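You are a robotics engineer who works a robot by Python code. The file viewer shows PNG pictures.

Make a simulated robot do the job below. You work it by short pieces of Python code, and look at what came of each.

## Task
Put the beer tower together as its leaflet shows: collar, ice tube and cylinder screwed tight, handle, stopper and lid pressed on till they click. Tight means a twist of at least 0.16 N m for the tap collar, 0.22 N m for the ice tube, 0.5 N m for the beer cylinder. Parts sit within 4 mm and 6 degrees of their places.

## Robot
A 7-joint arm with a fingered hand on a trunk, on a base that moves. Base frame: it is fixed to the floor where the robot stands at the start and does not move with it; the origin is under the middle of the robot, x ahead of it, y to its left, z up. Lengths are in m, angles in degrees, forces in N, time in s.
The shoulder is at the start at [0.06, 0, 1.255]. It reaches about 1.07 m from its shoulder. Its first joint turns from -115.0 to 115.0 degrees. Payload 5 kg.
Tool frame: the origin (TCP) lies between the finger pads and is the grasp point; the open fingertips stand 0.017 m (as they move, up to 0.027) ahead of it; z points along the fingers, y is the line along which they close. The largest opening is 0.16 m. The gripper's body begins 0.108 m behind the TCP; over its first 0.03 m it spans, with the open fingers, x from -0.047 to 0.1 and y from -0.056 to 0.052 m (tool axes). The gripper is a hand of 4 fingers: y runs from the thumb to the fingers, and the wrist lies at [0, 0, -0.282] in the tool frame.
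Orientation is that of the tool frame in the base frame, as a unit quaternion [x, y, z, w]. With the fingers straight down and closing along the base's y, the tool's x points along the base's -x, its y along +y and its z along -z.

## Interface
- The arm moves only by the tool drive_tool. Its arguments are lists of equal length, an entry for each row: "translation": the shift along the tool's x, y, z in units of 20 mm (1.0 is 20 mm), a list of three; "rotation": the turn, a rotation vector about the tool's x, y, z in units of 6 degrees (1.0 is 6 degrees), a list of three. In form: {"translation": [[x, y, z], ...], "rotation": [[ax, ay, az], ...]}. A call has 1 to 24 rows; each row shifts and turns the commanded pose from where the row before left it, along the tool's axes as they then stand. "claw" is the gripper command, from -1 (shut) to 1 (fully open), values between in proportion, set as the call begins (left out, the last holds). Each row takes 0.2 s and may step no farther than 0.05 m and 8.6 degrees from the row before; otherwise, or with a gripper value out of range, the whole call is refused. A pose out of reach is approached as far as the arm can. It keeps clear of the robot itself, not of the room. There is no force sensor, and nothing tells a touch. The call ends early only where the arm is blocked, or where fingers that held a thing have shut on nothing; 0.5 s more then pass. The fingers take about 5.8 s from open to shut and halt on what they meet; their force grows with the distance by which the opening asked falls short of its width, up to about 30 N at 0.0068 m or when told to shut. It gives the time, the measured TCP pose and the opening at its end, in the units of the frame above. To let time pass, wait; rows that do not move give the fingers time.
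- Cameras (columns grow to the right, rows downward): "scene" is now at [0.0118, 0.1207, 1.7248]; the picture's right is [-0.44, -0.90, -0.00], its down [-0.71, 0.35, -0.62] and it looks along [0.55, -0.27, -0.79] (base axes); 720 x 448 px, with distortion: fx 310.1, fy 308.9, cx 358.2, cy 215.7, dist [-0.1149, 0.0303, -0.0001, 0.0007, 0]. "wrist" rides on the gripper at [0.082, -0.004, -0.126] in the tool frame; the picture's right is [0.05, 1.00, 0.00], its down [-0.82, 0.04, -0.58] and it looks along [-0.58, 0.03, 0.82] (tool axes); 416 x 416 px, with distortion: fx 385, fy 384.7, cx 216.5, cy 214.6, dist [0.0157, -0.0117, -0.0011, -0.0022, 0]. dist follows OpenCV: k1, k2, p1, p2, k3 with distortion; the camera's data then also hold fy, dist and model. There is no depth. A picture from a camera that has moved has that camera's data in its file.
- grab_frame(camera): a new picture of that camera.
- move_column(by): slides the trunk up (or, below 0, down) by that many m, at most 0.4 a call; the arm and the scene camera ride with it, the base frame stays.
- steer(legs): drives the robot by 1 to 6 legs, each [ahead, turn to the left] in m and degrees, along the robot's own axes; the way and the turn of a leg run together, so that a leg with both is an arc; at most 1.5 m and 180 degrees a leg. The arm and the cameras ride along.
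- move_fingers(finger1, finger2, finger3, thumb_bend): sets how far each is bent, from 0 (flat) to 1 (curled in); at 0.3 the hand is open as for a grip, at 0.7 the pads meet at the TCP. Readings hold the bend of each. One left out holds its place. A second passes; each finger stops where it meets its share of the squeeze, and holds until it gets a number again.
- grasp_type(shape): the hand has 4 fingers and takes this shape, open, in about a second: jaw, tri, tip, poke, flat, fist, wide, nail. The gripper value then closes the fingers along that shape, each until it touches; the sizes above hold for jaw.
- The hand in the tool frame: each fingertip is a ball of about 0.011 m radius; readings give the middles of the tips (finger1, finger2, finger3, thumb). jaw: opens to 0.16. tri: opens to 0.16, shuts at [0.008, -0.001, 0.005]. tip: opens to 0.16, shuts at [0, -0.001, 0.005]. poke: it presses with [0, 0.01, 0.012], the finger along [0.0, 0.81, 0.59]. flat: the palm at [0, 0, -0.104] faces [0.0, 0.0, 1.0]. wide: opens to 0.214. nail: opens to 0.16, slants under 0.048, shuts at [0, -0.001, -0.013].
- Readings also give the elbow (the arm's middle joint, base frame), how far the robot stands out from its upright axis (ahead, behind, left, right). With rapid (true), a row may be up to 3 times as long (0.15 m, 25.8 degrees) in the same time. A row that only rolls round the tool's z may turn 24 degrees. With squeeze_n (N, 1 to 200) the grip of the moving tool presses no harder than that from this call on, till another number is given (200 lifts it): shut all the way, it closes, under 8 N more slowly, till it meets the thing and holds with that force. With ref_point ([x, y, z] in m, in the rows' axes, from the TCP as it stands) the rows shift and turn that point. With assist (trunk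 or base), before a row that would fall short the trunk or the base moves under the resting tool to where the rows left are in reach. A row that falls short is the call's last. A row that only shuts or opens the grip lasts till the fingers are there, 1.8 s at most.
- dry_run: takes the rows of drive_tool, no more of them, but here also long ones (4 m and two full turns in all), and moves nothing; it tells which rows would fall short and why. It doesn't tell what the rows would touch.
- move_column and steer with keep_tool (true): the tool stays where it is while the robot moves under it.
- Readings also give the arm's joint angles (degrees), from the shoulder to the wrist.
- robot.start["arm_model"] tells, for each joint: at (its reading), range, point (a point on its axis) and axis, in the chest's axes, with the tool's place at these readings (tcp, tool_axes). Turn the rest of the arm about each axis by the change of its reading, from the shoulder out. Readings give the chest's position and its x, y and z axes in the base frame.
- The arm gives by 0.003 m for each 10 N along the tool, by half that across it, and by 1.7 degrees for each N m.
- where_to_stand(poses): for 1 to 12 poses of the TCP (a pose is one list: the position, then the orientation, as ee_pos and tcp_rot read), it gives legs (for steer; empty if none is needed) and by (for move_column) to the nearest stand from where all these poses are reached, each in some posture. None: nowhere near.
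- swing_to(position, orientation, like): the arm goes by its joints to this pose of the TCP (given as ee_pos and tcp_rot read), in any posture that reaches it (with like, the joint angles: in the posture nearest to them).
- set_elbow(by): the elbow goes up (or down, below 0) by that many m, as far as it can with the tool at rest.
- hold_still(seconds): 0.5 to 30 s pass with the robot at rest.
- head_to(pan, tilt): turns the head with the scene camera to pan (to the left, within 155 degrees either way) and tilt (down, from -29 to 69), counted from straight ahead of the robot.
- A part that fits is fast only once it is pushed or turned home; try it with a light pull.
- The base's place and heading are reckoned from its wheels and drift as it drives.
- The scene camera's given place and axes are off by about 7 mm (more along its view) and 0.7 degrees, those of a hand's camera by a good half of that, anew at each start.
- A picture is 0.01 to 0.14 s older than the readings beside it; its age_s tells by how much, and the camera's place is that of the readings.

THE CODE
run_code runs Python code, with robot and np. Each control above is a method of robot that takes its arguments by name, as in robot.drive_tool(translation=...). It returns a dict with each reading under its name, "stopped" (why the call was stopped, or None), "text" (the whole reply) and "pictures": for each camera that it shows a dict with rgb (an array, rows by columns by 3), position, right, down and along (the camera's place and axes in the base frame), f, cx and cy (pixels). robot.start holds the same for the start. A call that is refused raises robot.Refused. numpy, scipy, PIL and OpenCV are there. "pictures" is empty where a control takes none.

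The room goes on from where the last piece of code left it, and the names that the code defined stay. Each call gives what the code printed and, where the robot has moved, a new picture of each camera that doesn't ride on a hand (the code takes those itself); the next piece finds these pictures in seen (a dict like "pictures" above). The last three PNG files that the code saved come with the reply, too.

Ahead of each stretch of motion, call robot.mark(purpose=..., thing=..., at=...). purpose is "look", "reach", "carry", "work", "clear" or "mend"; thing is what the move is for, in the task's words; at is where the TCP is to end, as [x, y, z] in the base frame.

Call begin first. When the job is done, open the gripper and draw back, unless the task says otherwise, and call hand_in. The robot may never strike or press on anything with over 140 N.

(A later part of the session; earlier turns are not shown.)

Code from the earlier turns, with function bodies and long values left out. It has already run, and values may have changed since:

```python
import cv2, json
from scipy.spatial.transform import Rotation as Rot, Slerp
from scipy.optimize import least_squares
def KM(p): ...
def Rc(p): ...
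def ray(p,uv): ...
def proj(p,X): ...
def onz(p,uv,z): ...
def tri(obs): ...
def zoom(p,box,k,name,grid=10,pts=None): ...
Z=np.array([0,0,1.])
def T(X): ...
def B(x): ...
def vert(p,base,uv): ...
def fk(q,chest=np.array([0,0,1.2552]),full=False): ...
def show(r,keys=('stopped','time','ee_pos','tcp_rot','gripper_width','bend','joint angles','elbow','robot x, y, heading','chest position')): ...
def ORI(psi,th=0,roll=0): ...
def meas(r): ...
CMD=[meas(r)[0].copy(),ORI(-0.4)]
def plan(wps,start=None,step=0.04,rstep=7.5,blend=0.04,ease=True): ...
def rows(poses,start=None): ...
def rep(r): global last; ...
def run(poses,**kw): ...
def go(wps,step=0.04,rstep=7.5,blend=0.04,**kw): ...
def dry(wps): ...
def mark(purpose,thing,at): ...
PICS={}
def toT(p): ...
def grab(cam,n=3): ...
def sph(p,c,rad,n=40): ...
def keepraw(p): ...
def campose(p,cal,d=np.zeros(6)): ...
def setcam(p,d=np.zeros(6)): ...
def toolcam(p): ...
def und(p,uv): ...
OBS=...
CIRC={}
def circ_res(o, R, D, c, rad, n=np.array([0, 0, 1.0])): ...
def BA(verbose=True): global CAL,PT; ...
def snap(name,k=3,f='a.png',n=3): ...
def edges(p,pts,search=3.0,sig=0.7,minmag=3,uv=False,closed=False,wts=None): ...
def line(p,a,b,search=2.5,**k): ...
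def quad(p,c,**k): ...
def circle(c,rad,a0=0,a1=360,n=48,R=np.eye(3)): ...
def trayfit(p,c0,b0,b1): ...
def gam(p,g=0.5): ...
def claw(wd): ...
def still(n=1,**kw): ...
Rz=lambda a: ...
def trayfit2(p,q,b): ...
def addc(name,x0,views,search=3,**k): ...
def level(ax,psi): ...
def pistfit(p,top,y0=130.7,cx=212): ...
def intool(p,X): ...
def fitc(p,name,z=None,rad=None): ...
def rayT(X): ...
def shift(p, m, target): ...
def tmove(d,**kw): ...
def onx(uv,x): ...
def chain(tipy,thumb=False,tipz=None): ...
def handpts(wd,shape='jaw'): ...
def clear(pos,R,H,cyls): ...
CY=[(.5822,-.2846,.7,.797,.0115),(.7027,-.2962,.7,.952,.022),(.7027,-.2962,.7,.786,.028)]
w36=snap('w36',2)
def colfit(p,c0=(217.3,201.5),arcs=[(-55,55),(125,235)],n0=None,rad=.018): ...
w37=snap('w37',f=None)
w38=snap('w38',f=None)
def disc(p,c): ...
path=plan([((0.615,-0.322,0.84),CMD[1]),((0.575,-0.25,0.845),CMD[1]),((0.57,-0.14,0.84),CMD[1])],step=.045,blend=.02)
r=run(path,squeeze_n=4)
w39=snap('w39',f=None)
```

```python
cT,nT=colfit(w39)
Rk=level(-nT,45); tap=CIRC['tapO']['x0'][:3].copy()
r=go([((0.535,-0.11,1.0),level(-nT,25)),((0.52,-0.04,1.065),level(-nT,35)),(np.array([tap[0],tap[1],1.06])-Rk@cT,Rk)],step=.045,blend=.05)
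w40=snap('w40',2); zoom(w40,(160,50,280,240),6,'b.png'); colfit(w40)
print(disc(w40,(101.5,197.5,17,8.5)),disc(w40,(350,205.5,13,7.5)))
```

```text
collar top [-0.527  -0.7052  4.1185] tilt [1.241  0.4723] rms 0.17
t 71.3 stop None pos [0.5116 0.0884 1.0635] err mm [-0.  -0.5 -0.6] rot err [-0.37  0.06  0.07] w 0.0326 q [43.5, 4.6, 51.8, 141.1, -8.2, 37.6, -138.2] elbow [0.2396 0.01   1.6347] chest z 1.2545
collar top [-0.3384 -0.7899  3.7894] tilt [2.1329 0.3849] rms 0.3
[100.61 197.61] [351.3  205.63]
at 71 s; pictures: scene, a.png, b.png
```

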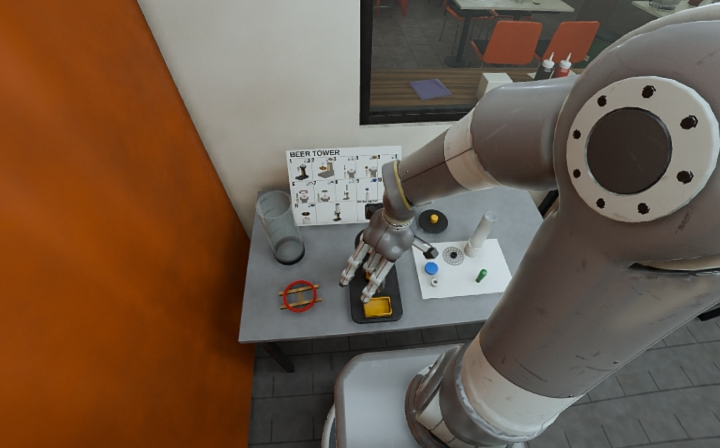

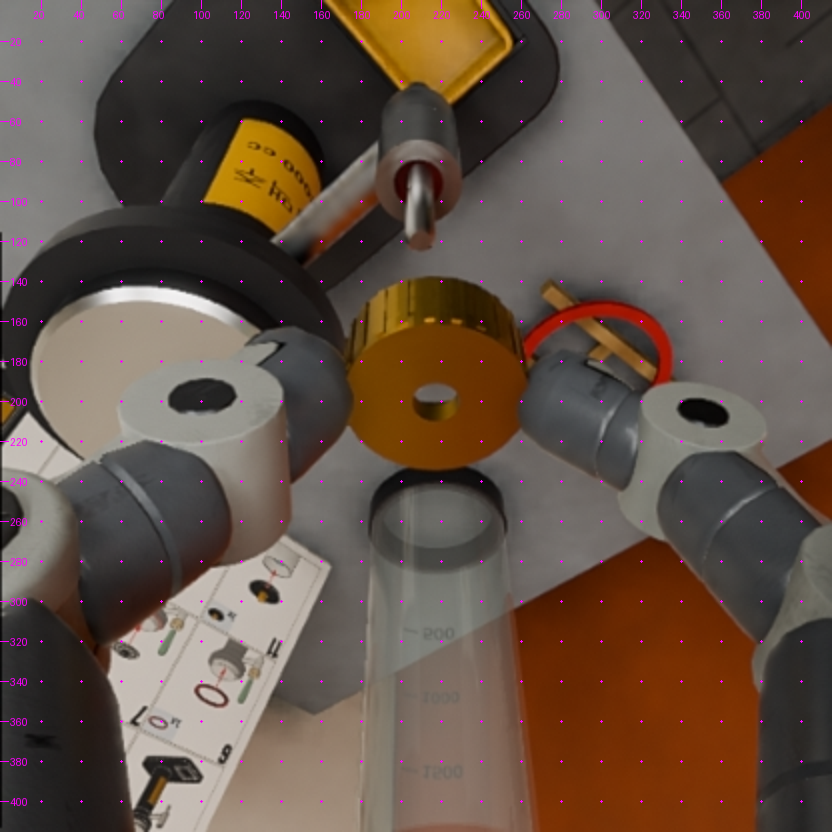

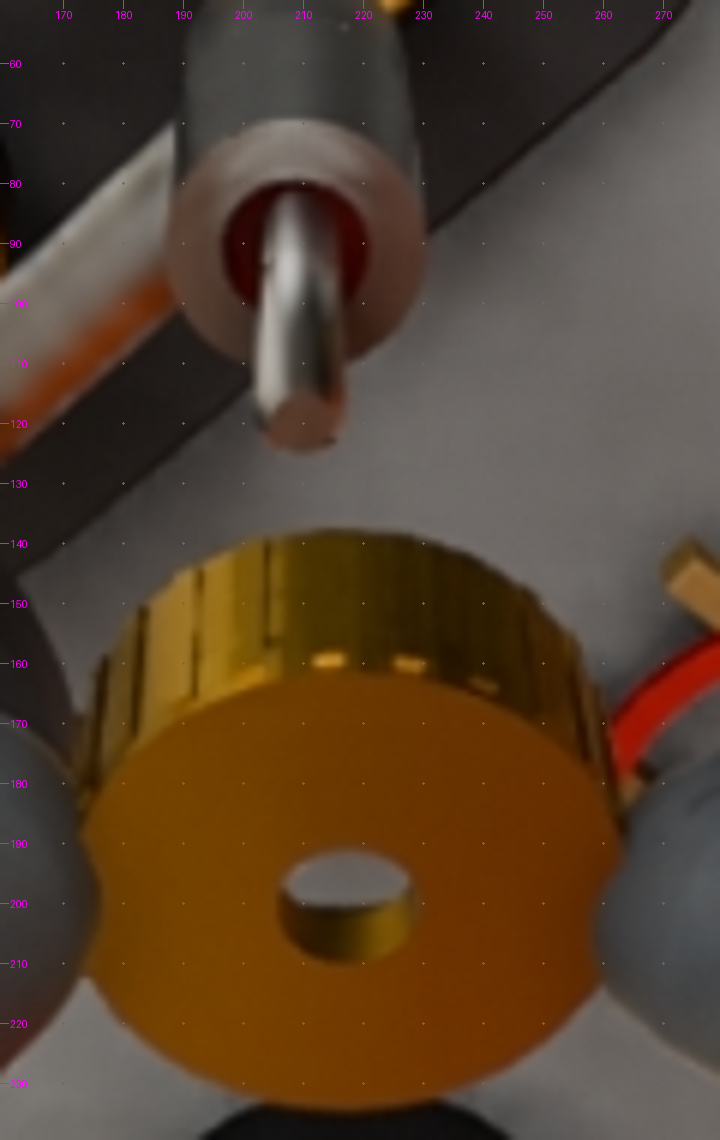

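```python
c=onz(w40,(208.8,90.3),.949); addc('tapO',[*c,.0133],{'w40':[(85,370)]}); addc('tapI',[*c,.0076],{'w40':[(100,350)]})
OBS['stem']={'w32':(212.5,163.2),'w40':(209.8,119.7)}
OBS['label']['w40']=(120.7,59.3); OBS['label2']['w40']=(101.3,101)
BA(False)
print(PT['stem'],PT['spout'],w40['tool'][0]-CMD[0])
pp,R=w40['tool']; print('hole',pp+R@(cT-nT*.006))
```

```text
tapO w40 [0.5158 0.0872 0.949  0.0134] 32 35 rms 0.23
tapI w40 [0.5158 0.0872 0.949  0.0075] 30 31 rms 0.06
CAL mm [-1.2356 -1.2552  3.0813] +- [0.4785 0.3941 0.5972] deg [ 0.4112  0.1261 -0.1301] +- [0.0769 0.0862 0.0783] rad [0.0102 0.0123]
big res {('lidknob', 'W1'): 0.9}
phold [ 0.5834 -0.1243  0.7499  0.0075] [0.3 0.4 1.2 0.1]
stop [ 0.6371 -0.1231  0.7517  0.0239] [0.5 0.5 1.4 0.2]
tapI [0.5136 0.0857 0.9556 0.0073] [0.4 0.5 1.1 0.1]
tapO [0.5135 0.0857 0.9555 0.013 ] [0.4 0.5 1.1 0.1]
col [ 0.6319 -0.3251  0.7459  0.018 ] [0.7 0.5 1.1 0.1]
colH [ 0.6318 -0.3251  0.7462  0.0043] [0.7 0.5 1.2 0.1]
[0.5136 0.0864 0.9911] [0.514 0.084 0.876] [-0.0007 -0.001  -0.0002]
hole [0.512  0.0881 1.0538]
at 71 s; pictures: none, as the robot has not moved
```

```python
hole=pp+R@(cT-nT*.006)
tgt=CMD[0]+(PT['stem']+[0,0,.002]-hole)
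r=go([(tgt+[0,0,.025],CMD[1]),(tgt,CMD[1])],step=.015,blend=.01)
w41=snap('w41',f=None); zoom(w41,(160,90,280,240),7,'b.png',pts=np.vstack([circle(CIRC['tapO']['x0'],.013),circle(PT['stem'],.004)])); c2,n2=colfit(w41)
pp,R=w41['tool']; print('hole',pp+R@(c2-n2*.006),pp-CMD[0])
```

```text
t 72.9 stop None pos [0.5126 0.088  1.0023] err mm [-0.7  0.7 -1.1] rot err [-0.18  0.19  0.08] w 0.0326 q [32.5, 16.6, 41.5, 142.6, -23.2, 25.7, -119.1] elbow [ 0.307  -0.026   1.6138] chest z 1.2545
collar top [-0.0213 -0.5459  3.4743] tilt [1.2058 0.4397] rms 0.27
hole [0.5138 0.0874 0.9934] [-0.      0.0003 -0.0005]
at 73 s; pictures: scene, b.png
```

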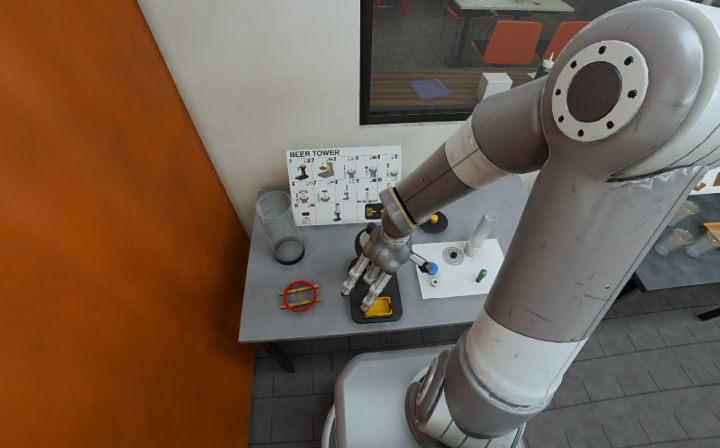

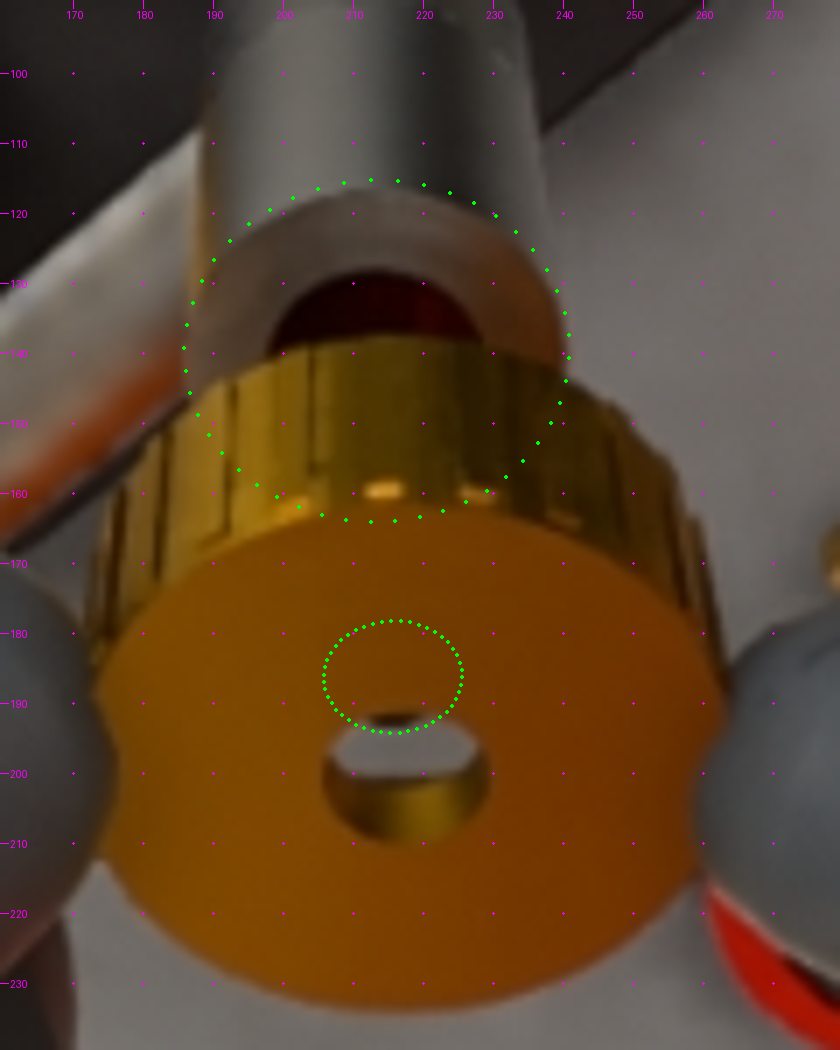

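```python
p1=CMD[0]+CMD[1]@[.0002,-.0004,0]
r=run([(p1-[0,0,d],CMD[1]) for d in(.001,.003,.005,.007)])
w42=snap('w42',f=None); zoom(w42,(160,90,280,240),7,'b.png')
```

```text
t 73.9 stop None pos [0.5135 0.0873 0.997 ] err mm [0.1 0.5 0.7] rot err [-0.18  0.19  0.08] w 0.0326 q [31.1, 17.7, 39.9, 142.6, -24.6, 24.5, -117.5] elbow [ 0.3134 -0.0297  1.6112] chest z 1.2545
at 74 s; pictures: scene, b.png
```

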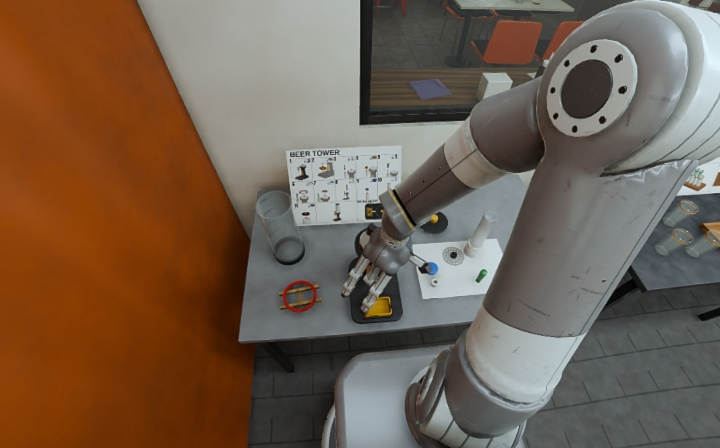

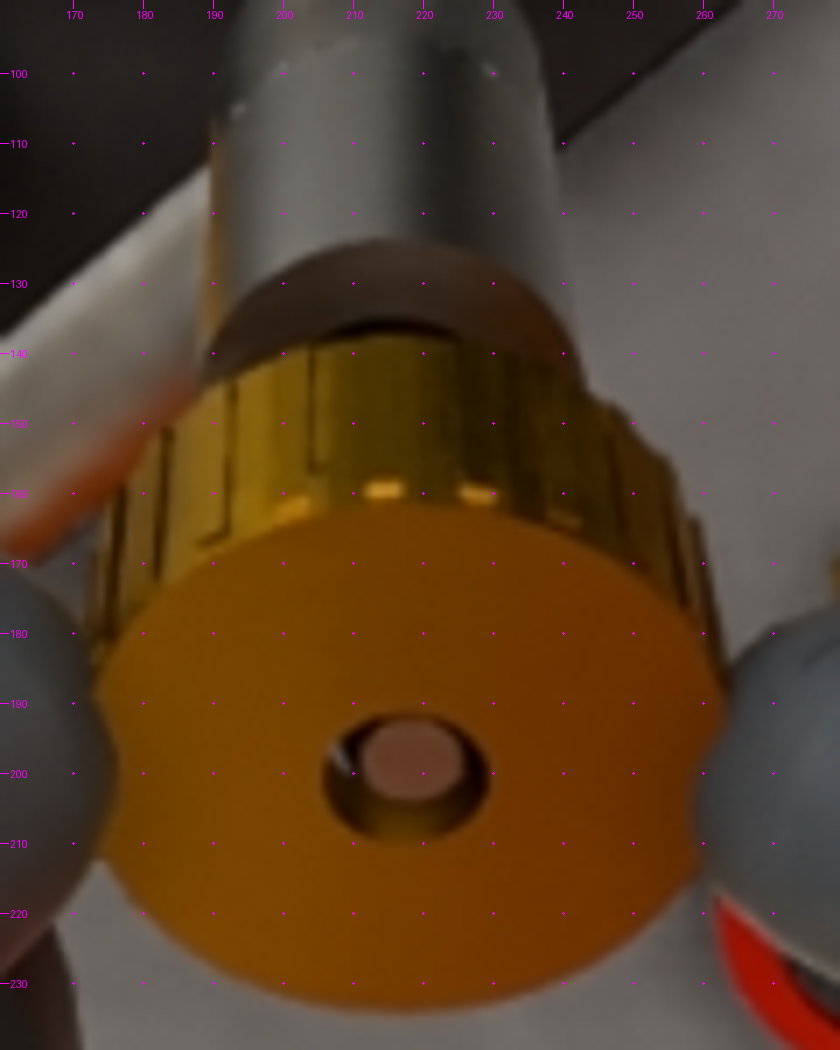

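```python
r=go([(CMD[0]+[-.0002,-.0004,-.024],CMD[1])],step=.006)
w43=snap('w43',f=None); zoom(w43,(150,90,290,260),6,'b.png'); print(r['fingertips'])
```

```text
t 75.6 stop None pos [0.5135 0.0864 0.9727] err mm [0.3 0.  0.4] rot err [-0.18  0.19  0.08] w 0.0326 q [25.6, 21.2, 34.0, 142.7, -28.9, 20.1, -111.6] elbow [ 0.3408 -0.0302  1.6044] chest z 1.2545
[[0.0297, 0.1051, -0.0002], [0.0003, 0.0254, 0.0059], [-0.0297, 0.1049, -0.0003], [-0.0003, -0.0288, 0.0036]]
at 76 s; pictures: scene, b.png
```

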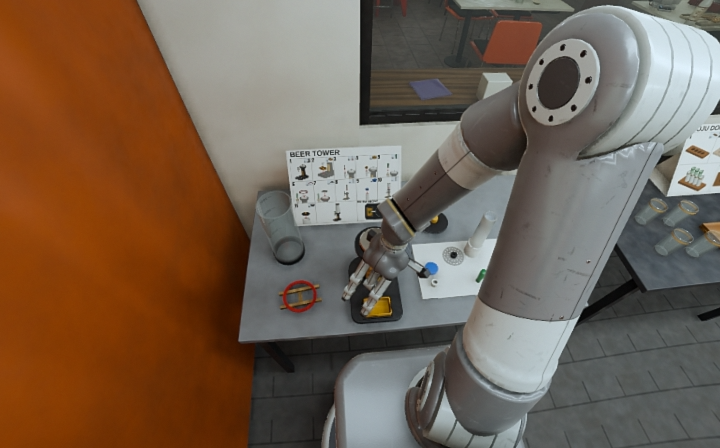

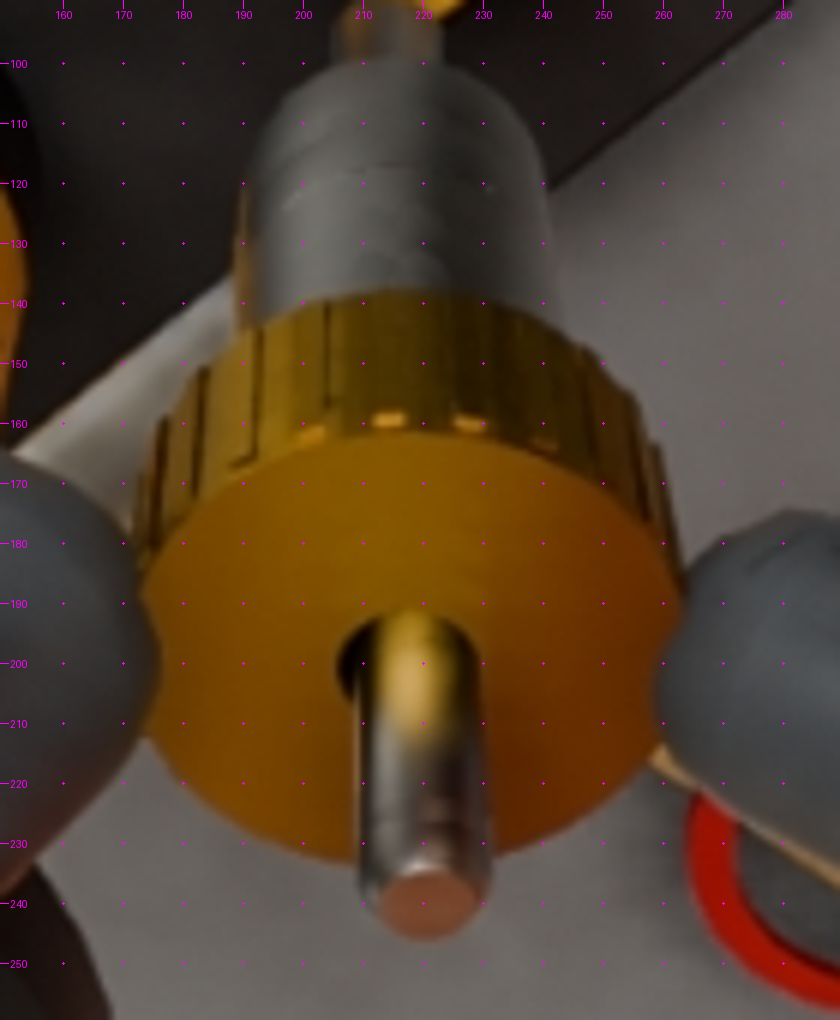

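```python
r=go([(CMD[0]+CMD[1]@[0,.0002,0]+[0,0,-.005],CMD[1])],step=.002)
w44=snap('w44',f=None); zoom(w44,(150,90,290,260),6,'b.png'); print(r['fingertips'],w44['tool'][0]-CMD[0],w43['tool'][0]-w43['cmd'][0])
```

```text
t 76.6 stop None pos [0.5133 0.086  0.9681] err mm [ 0.2 -0.6  0.7] rot err [-0.03  0.15  0.19] w 0.0327 q [24.2, 22.0, 32.5, 142.8, -29.8, 19.0, -110.3] elbow [ 0.3416 -0.0285  1.6018] chest z 1.2546
[[0.0297, 0.1051, -0.0002], [0.0003, 0.0254, 0.0059], [-0.0297, 0.1049, -0.0003], [-0.0003, -0.0288, 0.0036]] [-0.0007  0.0005  0.001 ] [ 0.0002 -0.0007  0.0017]
at 77 s; pictures: scene, b.png
```

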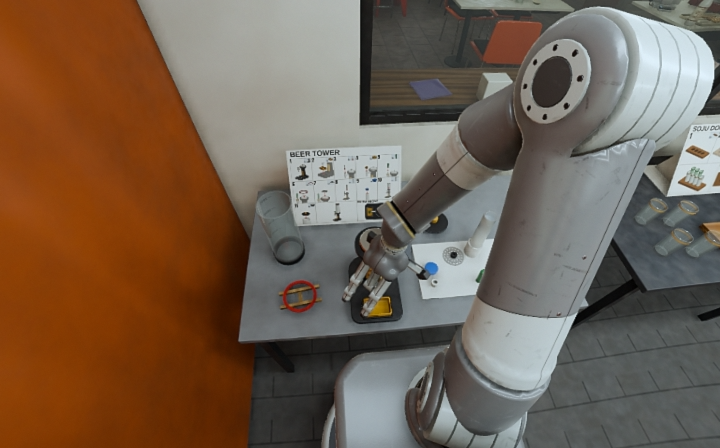

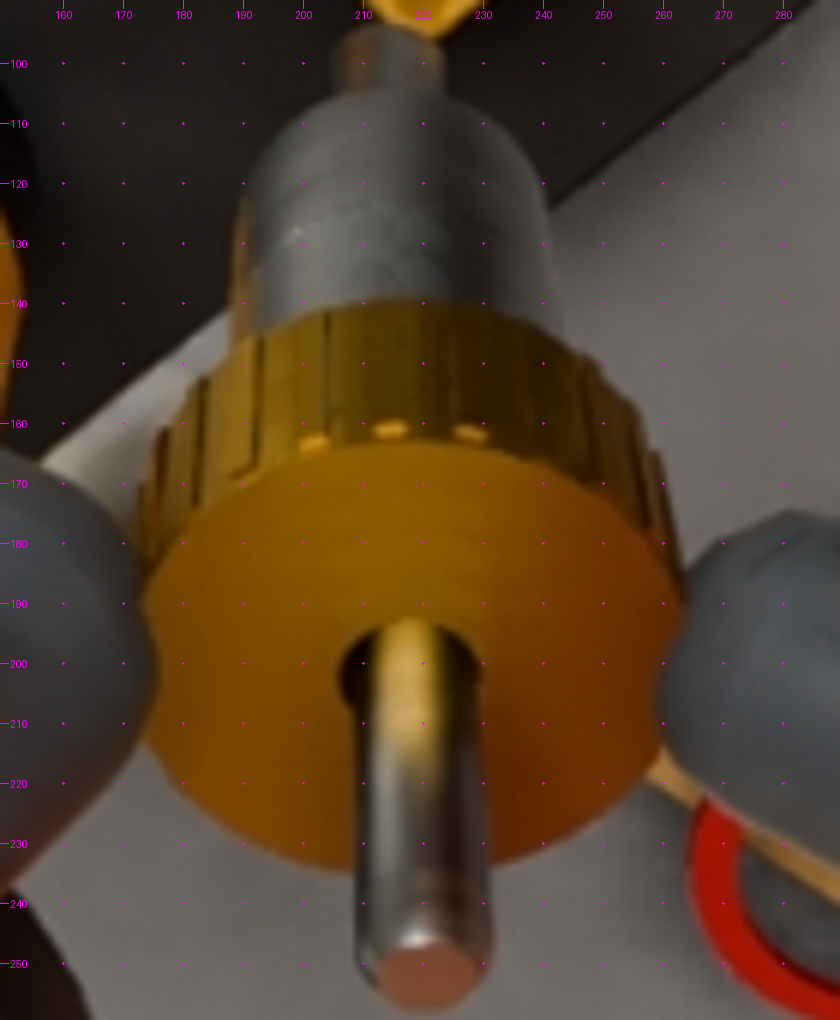

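```python
axis=CIRC['tapO']['x0'][:3].copy()
mark('reach','tap collar',[axis[0],axis[1],.962])
r=robot.grasp_type(shape='jaw'); print(r['fingertips'])
PIN=np.array([0,-.001,.005])
def onaxis(c,z,psi,roll=-1.0,pin=None):
    R=ORI(psi,0,roll); return np.array([c[0],c[1],z])-R@(PIN if pin is None else pin),R
a=onaxis(axis,.962,50); b=onaxis(axis,.9575,90)
path=plan([a],rstep=1.1,ease=False); path+=plan([b],start=a,rstep=4.5); print(len(path))
r=run(path,claw=claw(.046),squeeze_n=15); print(r['fingertips'],r.get("joints allow a turn about the tool's z of"))
w45=snap('w45',2); zoom(w45,(140,90,300,270),6,'b.png')
```

```text
[[0.0308, 0.0915, 0.0064], [-0.0003, 0.0853, 0.0084], [-0.0306, 0.091, 0.0058], [0.0007, -0.088, 0.0063]]
17
t 81.2 stop None pos [0.5138 0.085  0.962 ] err mm [ 1.2 -0.7 -0.5] rot err [-0.15  0.05 -0.16] w 0.0454 q [24.9, 26.3, 37.7, 139.1, -46.1, 29.8, -142.2] elbow [ 0.3673 -0.0377  1.5861] chest z 1.2545
[[0.029, 0.0349, 0.0057], [0.0006, 0.0331, 0.0069], [-0.0302, 0.033, 0.0059], [-0.0002, -0.0361, 0.004]] [360.0, -40.0]
at 81 s; pictures: scene, a.png, b.png
```

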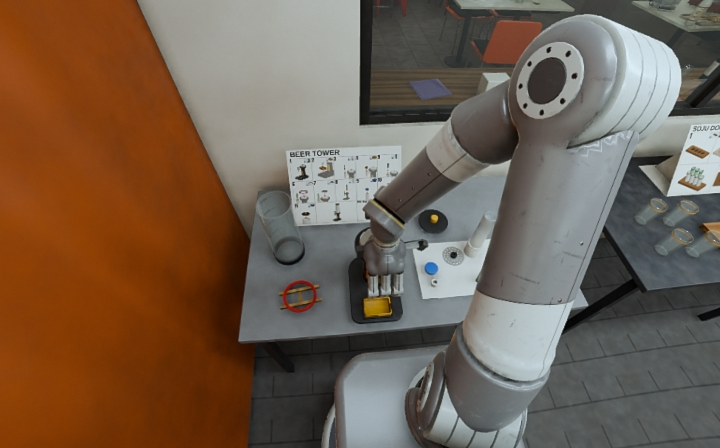

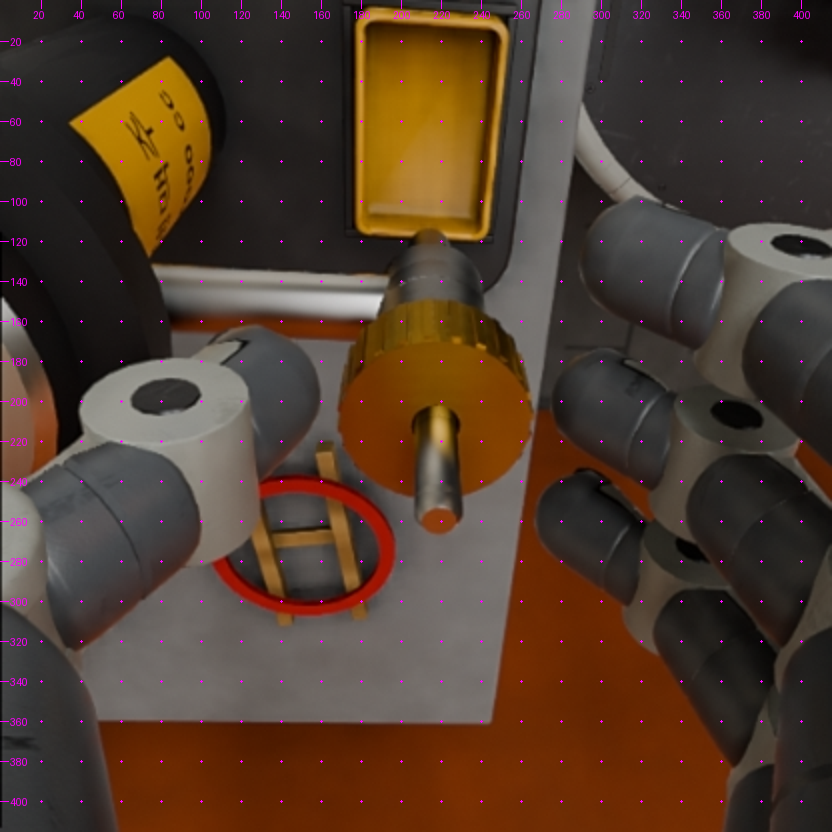

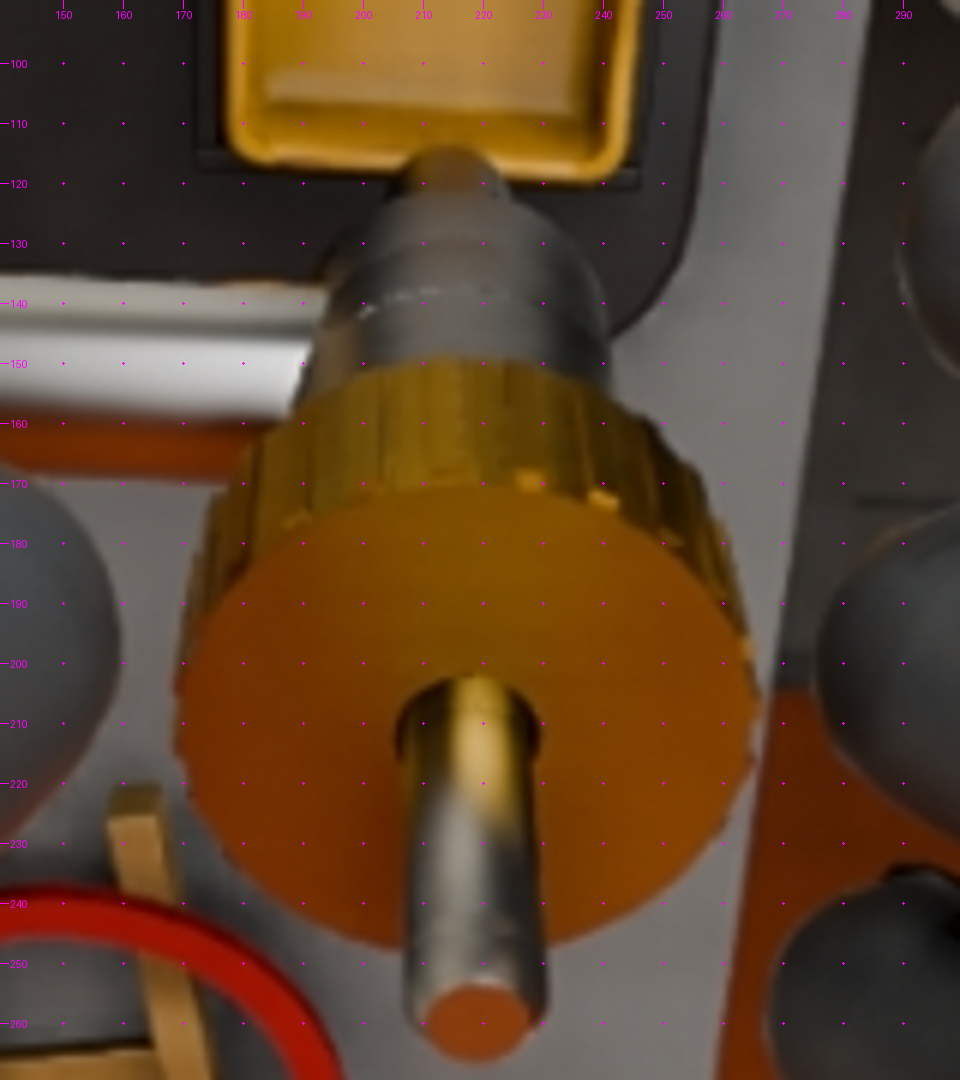

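```python
def circfit(p,c0,rad,arcs,n=None,search=(4,1.5),free=False):
    """circle of known radius, in p's frame; returns centre"""
    n=Z if n is None else n; x=np.array(c0[:3],float); R=Rot.align_vectors([n],[Z])[0].as_matrix() if n[2]>0 else Rot.align_vectors([n],[-Z])[0].as_matrix()@np.diag([-1,1,-1])
    for sr in search:
        e=np.vstack([edges(p,circle(x,rad,a,b,max(5,int((b-a)/6)),R),sr) for a,b in arcs]); D=und(p,e)
        so=least_squares(lambda y:circ_res(p['position'],Rc(p),D,y,rad,n),x,x_scale=1e-3,loss='soft_l1',f_scale=.4); x=so.x
    print('circ',x,'n',len(e),'med',np.median(np.abs(so.fun)).round(2)); return x
tc=toolcam(w45); nZ=CMD[1].T@Z
ct=circfit(tc,[0,-.001,-.003],.018,[(20,340)],nZ); pp,R=w45['tool']; print(pp+R@ct,pp-CMD[0])
OBS['stem2']={'w45':(218.6,260),'w44':(220.3,252.2)}; print(tri([(PICS[v],uv) for v,uv in OBS.pop('stem2').items()]),onz(w45,(218.6,260),.9911))
OBS['label']['w45']=(83.5,27.5); OBS['label2']['w45']=(33.7,60.3); OBS['tabNL']['w45']=(244.7,360.7)
```

```text
circ [ 0.0012 -0.0007 -0.0055] n 50 med 0.43
[0.5129 0.0835 0.9677] [-0.0006 -0.001  -0.0003]
(array([0.5129, 0.0869, 0.9918]), [0.0007, 0.0007]) [0.5128 0.0867 0.9911]
at 81 s; pictures: none, as the robot has not moved
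```

```python
for z in(.964,.965,.966): x=onz(w45,(217.3,211.8),z); print(x,intool(w45,x))
print(intool(w45,onz(w45,(218.6,260),.9911)))
ct=circfit(tc,[0,-.001,-.003],.018,[(20,50),(130,230),(310,340)],nZ,search=(3,2,1.5))
zoom(tc,(160,140,280,270),8,'b.png',grid=0,pts=np.vstack([circle(ct,.018),circle(ct,.0045)]))
```

```text
[0.5126 0.0863 0.964 ] [-0.0016 -0.0006 -0.0018]
[0.5127 0.0856 0.965 ] [-0.0009 -0.0006 -0.0028]
[0.5128 0.085  0.966 ] [-0.0002 -0.0007 -0.0038]
[-0.0019 -0.0002 -0.0289]
circ [-0.0011 -0.0006 -0.0029] n 26 med 0.1
at 81 s; pictures: b.png
```

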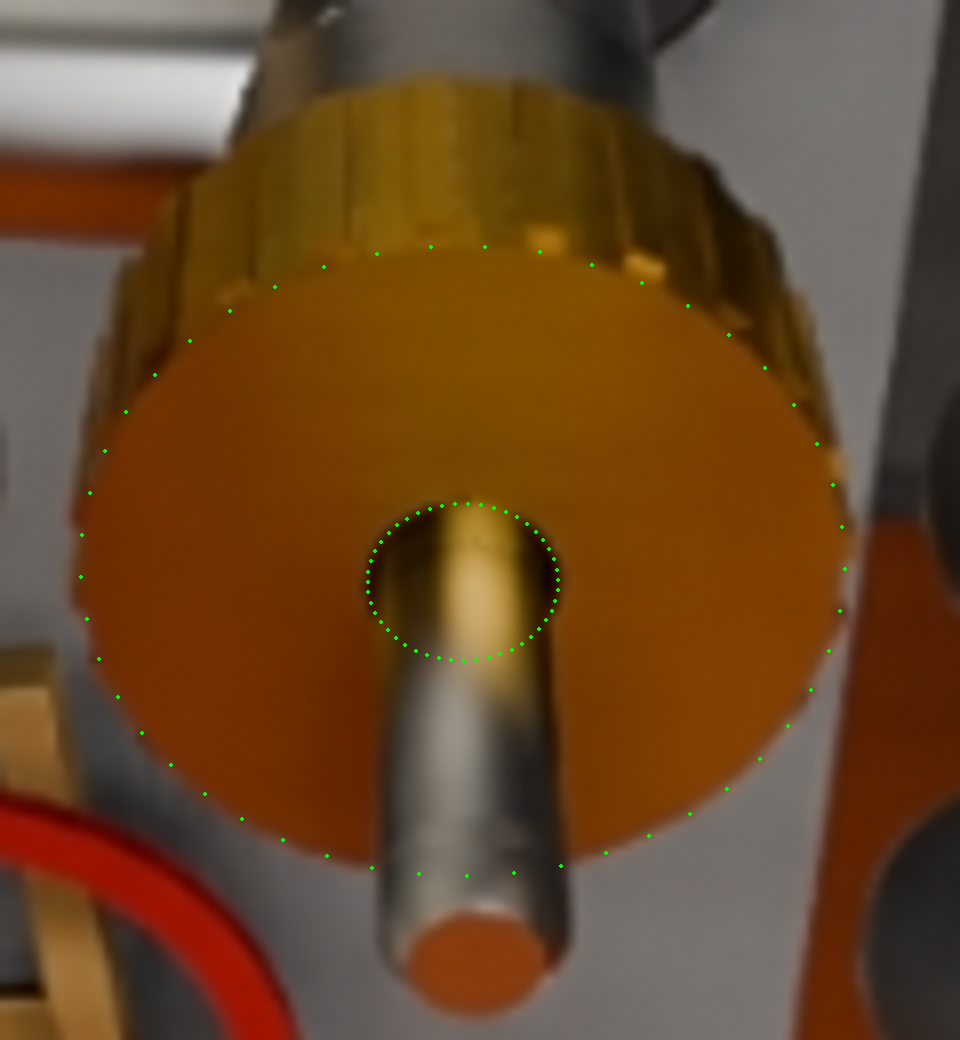

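```python
PIN=np.array([0,-.0007,.005])
cax=CMD[0]+CMD[1]@[-.001,-.0007,.005]; zc=cax[2]; psi=90
mark('work','tap collar',CMD[0]-[0,0,.003])
r=run([onaxis(cax,zc,psi)]*4,claw=claw(.026),squeeze_n=15); print(r['fingertips'])
w46=snap('w46',f=None); zoom(w46,(130,90,310,270),5,'a.png')
def turn(deg,dz,rs=8.2,roll=-1.0,**kw):
    global psi,zc
    n=int(np.ceil(abs(deg)/rs)); ps=[onaxis(cax,zc+dz*(i+1)/n,psi-deg*(i+1)/n,roll) for i in range(n)]
    psi-=deg; zc+=dz; r=run(ps,**kw); print('psi',psi,r['fingertips'],r.get("joints allow a turn about the tool's z of")); return r
r=turn(90,-.0015)
w47=snap('w47',f='c.png',k=2); zoom(w47,(130,90,310,270),5,'b.png')
```

```text
t 82.5 stop None pos [0.5145 0.0864 0.962 ] err mm [ 1.9 -0.3 -0.5] rot err [-0.21 -0.05 -0.32] w 0.0309 q [24.8, 26.3, 37.7, 138.9, -46.0, 30.0, -142.1] elbow [ 0.3659 -0.0366  1.5895] chest z 1.2545
[[0.0299, 0.0182, 0.0038], [0.0002, 0.0263, 0.0061], [-0.0304, 0.0191, 0.0042], [0.0005, -0.0268, 0.0032]]
t 85.2 stop None pos [0.5135 0.086  0.9621] err mm [ 0.3 -1.4  1.1] rot err [-0.06 -0.02 -0.07] w 0.0286 q [7.8, 22.0, 18.5, 139.8, -23.3, 23.1, -70.3] elbow [0.3567 0.0154 1.601 ] chest z 1.2545
psi 0 [[0.0303, 0.0178, 0.005], [-0.0003, 0.0258, 0.0069], [-0.0302, 0.0171, 0.0048], [-0.0002, -0.0273, 0.0033]] [360.0, -130.0]
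at 85 s; pictures: scene, a.png, c.png, b.png
```

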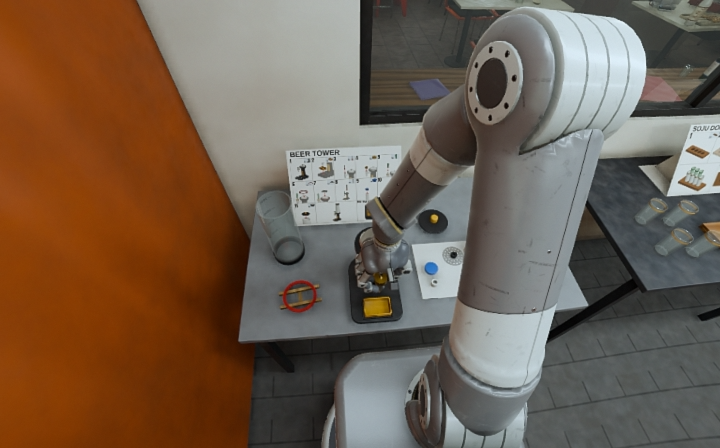

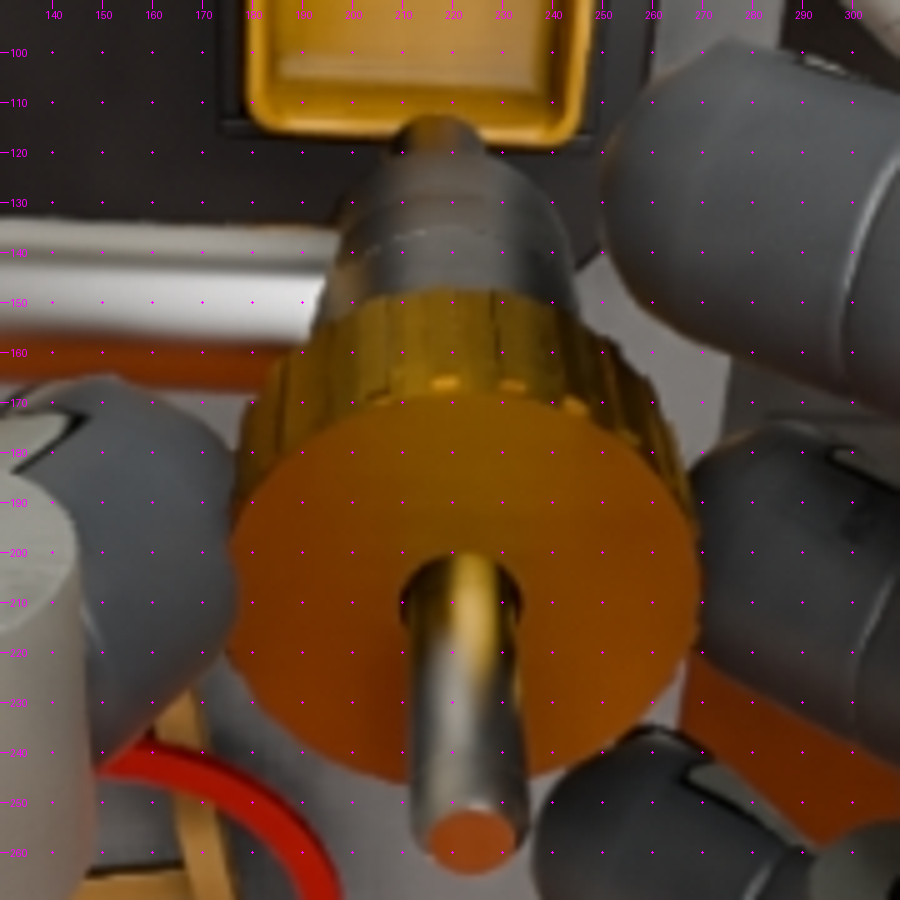

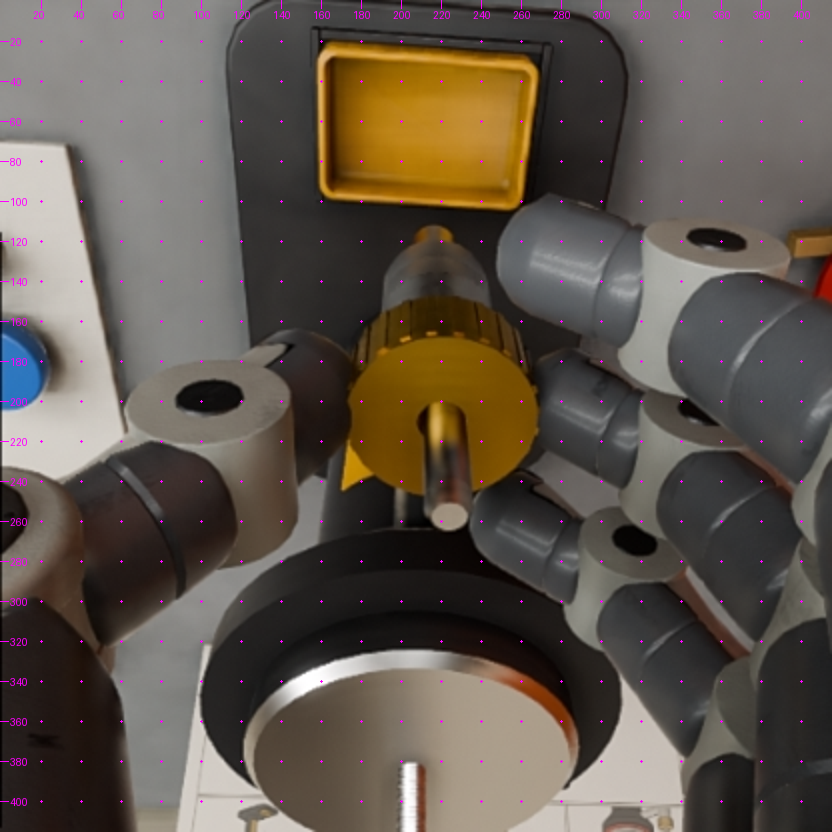

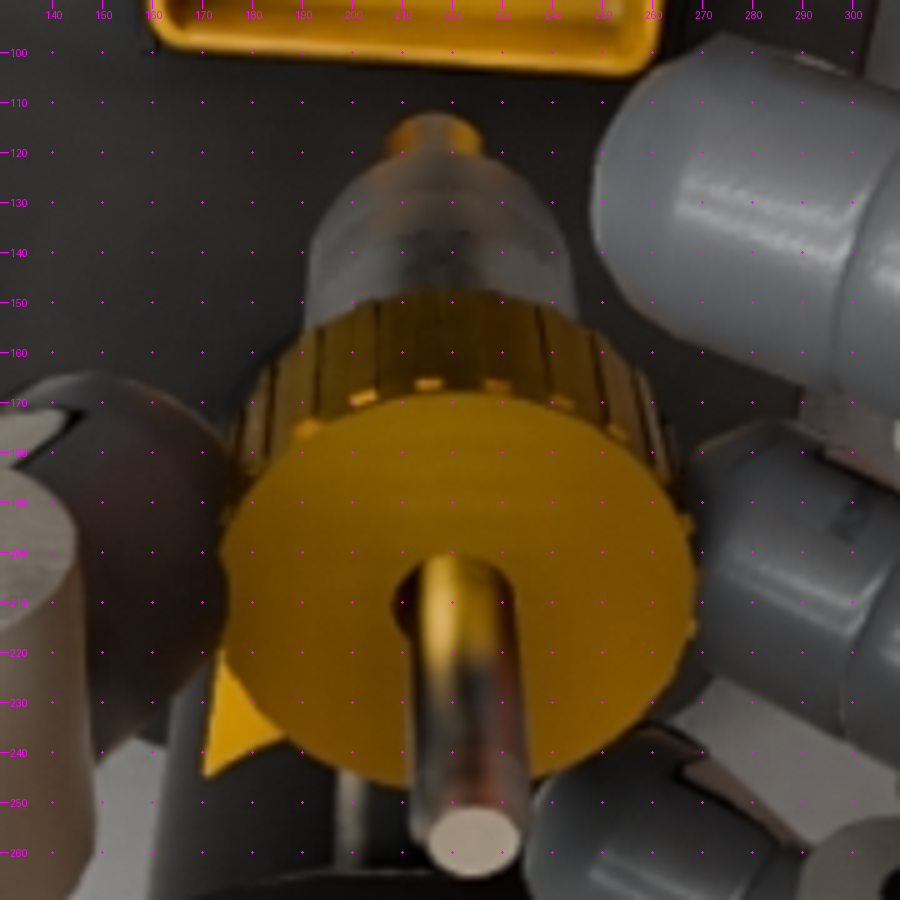

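```python
PIN=np.array([0,.0006,.005])
def colstat(p):
    tc=toolcam(p); ct=circfit(tc,[0,.0005,-.003],.018,[(25,55),(130,230),(310,340)],p['cmd'][1].T@Z,search=(4,2,1.5)); pp,R=p['tool']; print('collar world',pp+R@ct,'tool-cmd',(pp-p['cmd'][0])*1e3,np.degrees(Rot.from_matrix(R@p['cmd'][1].T).as_rotvec()))
colstat(w46);colstat(w47)
r=turn(90,-.0008)
w48=snap('w48',f='c.png',k=2); zoom(w48,(130,90,310,280),5,'b.png'); colstat(w48)
```

```text
circ [-0.      0.0011 -0.0032] n 26 med 0.19
collar world [0.5137 0.0858 0.9648] tool-cmd [ 2.0863 -0.9555 -0.9432] [-0.2305  0.0929 -0.2385]
circ [ 0.0002  0.0005 -0.0037] n 26 med 0.15
collar world [0.5136 0.0859 0.9655] tool-cmd [ 0.5807 -1.871   0.8095] [-0.0745  0.1805  0.0011]
t 87.9 stop None pos [0.512  0.0857 0.9617] err mm [-0.5 -1.   1.5] rot err [ 0.09 -0.14  0.09] w 0.0274 q [-15.2, 20.6, -4.9, 140.8, 0.3, 20.4, -0.2] elbow [0.3477 0.0684 1.603 ] chest z 1.2545
psi -90 [[0.0302, 0.0184, 0.0048], [0.0004, 0.0269, 0.0072], [-0.0307, 0.0201, 0.0053], [-0.0002, -0.0273, 0.0033]] [270.0, -230.0]
circ [ 0.0003  0.0011 -0.0037] n 26 med 0.12
collar world [0.5143 0.0849 0.9658] tool-cmd [ 0.6782 -2.1644  1.8334] [ 0.1921 -0.0831  0.0903]
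at 88 s; pictures: scene, c.png, b.png
```

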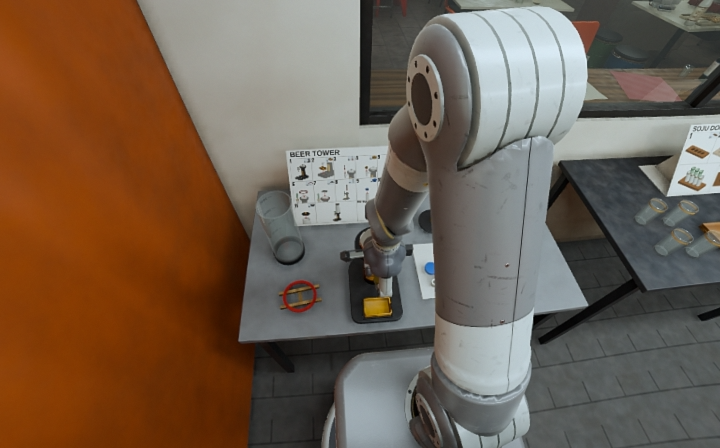

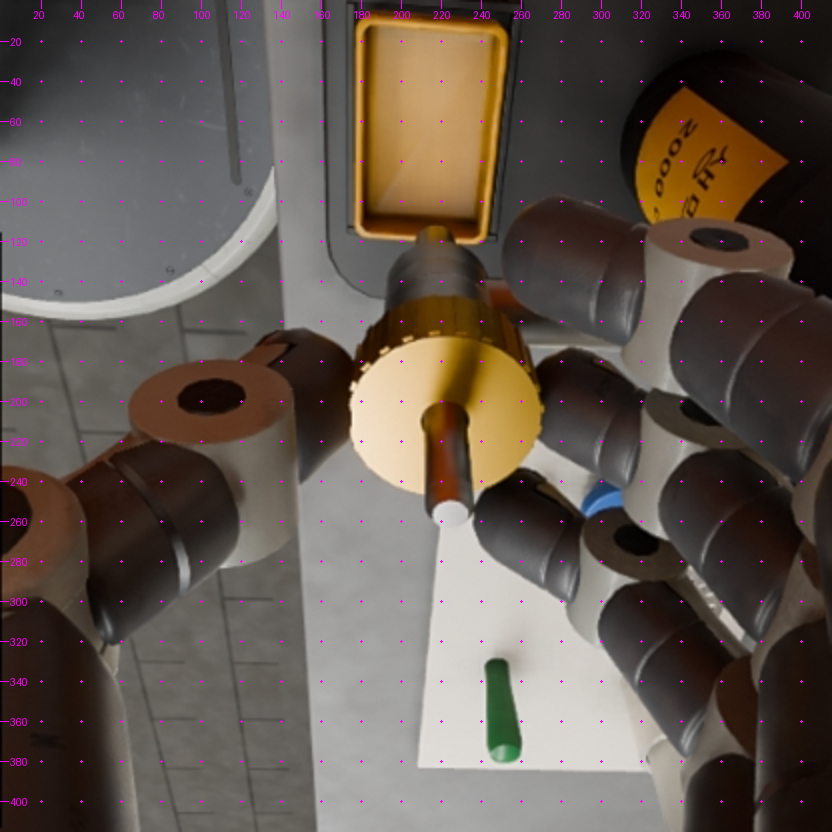

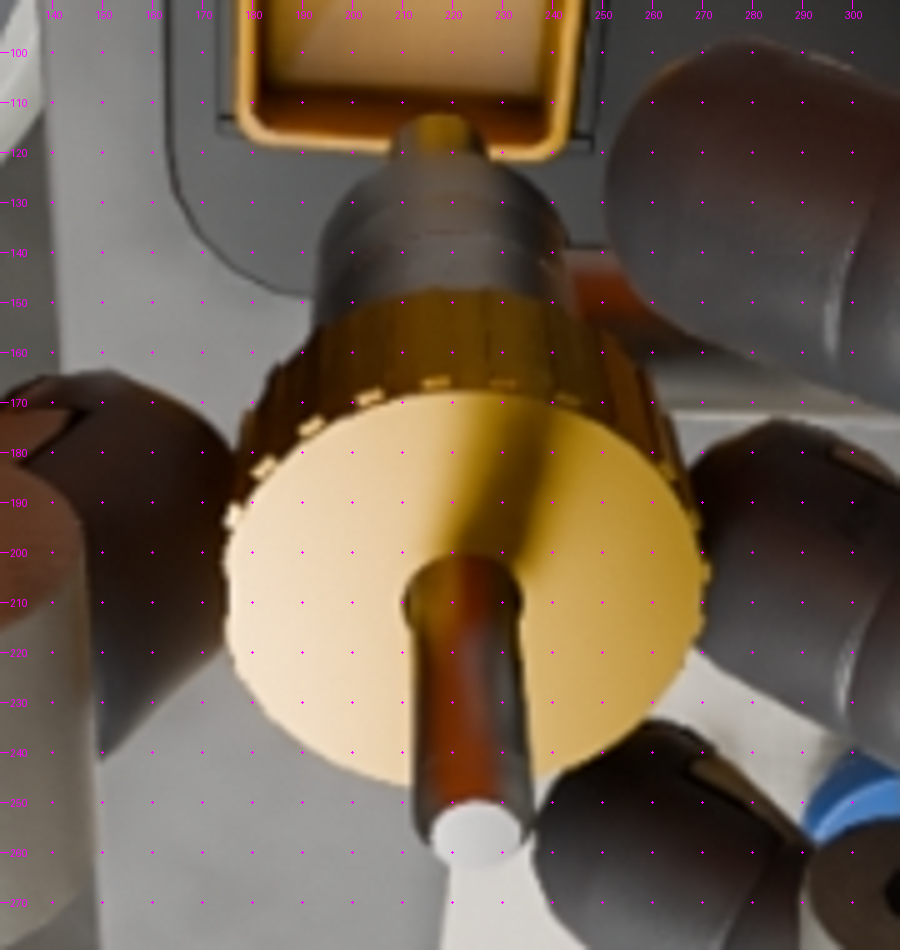

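```python
cax=cax+[.0003,-.0012,0]
r=turn(90,-.0004)
w49=snap('w49',f='c.png',k=2); zoom(w49,(130,90,310,280),5,'b.png'); colstat(w49)
```

```text
t 90.6 stop None pos [0.5123 0.0861 0.9615] err mm [-1.2 -0.1  1.7] rot err [ 0.19 -0.06 -0.18] w 0.027 q [-38.8, 23.9, -29.2, 139.8, 23.1, 25.2, 67.4] elbow [0.3358 0.1258 1.594 ] chest z 1.2545
psi -180 [[0.0302, 0.0184, 0.0048], [-0.0002, 0.0262, 0.0068], [-0.0303, 0.0196, 0.0048], [-0.0002, -0.0273, 0.0033]] [180.0, -320.0]
circ [ 0.0012  0.0005 -0.0037] n 26 med 0.09
collar world [0.5143 0.0859 0.9647] tool-cmd [-0.3615  0.1828  1.1464] [ 0.1285 -0.2369 -0.2227]
at 91 s; pictures: scene, c.png, b.png
```

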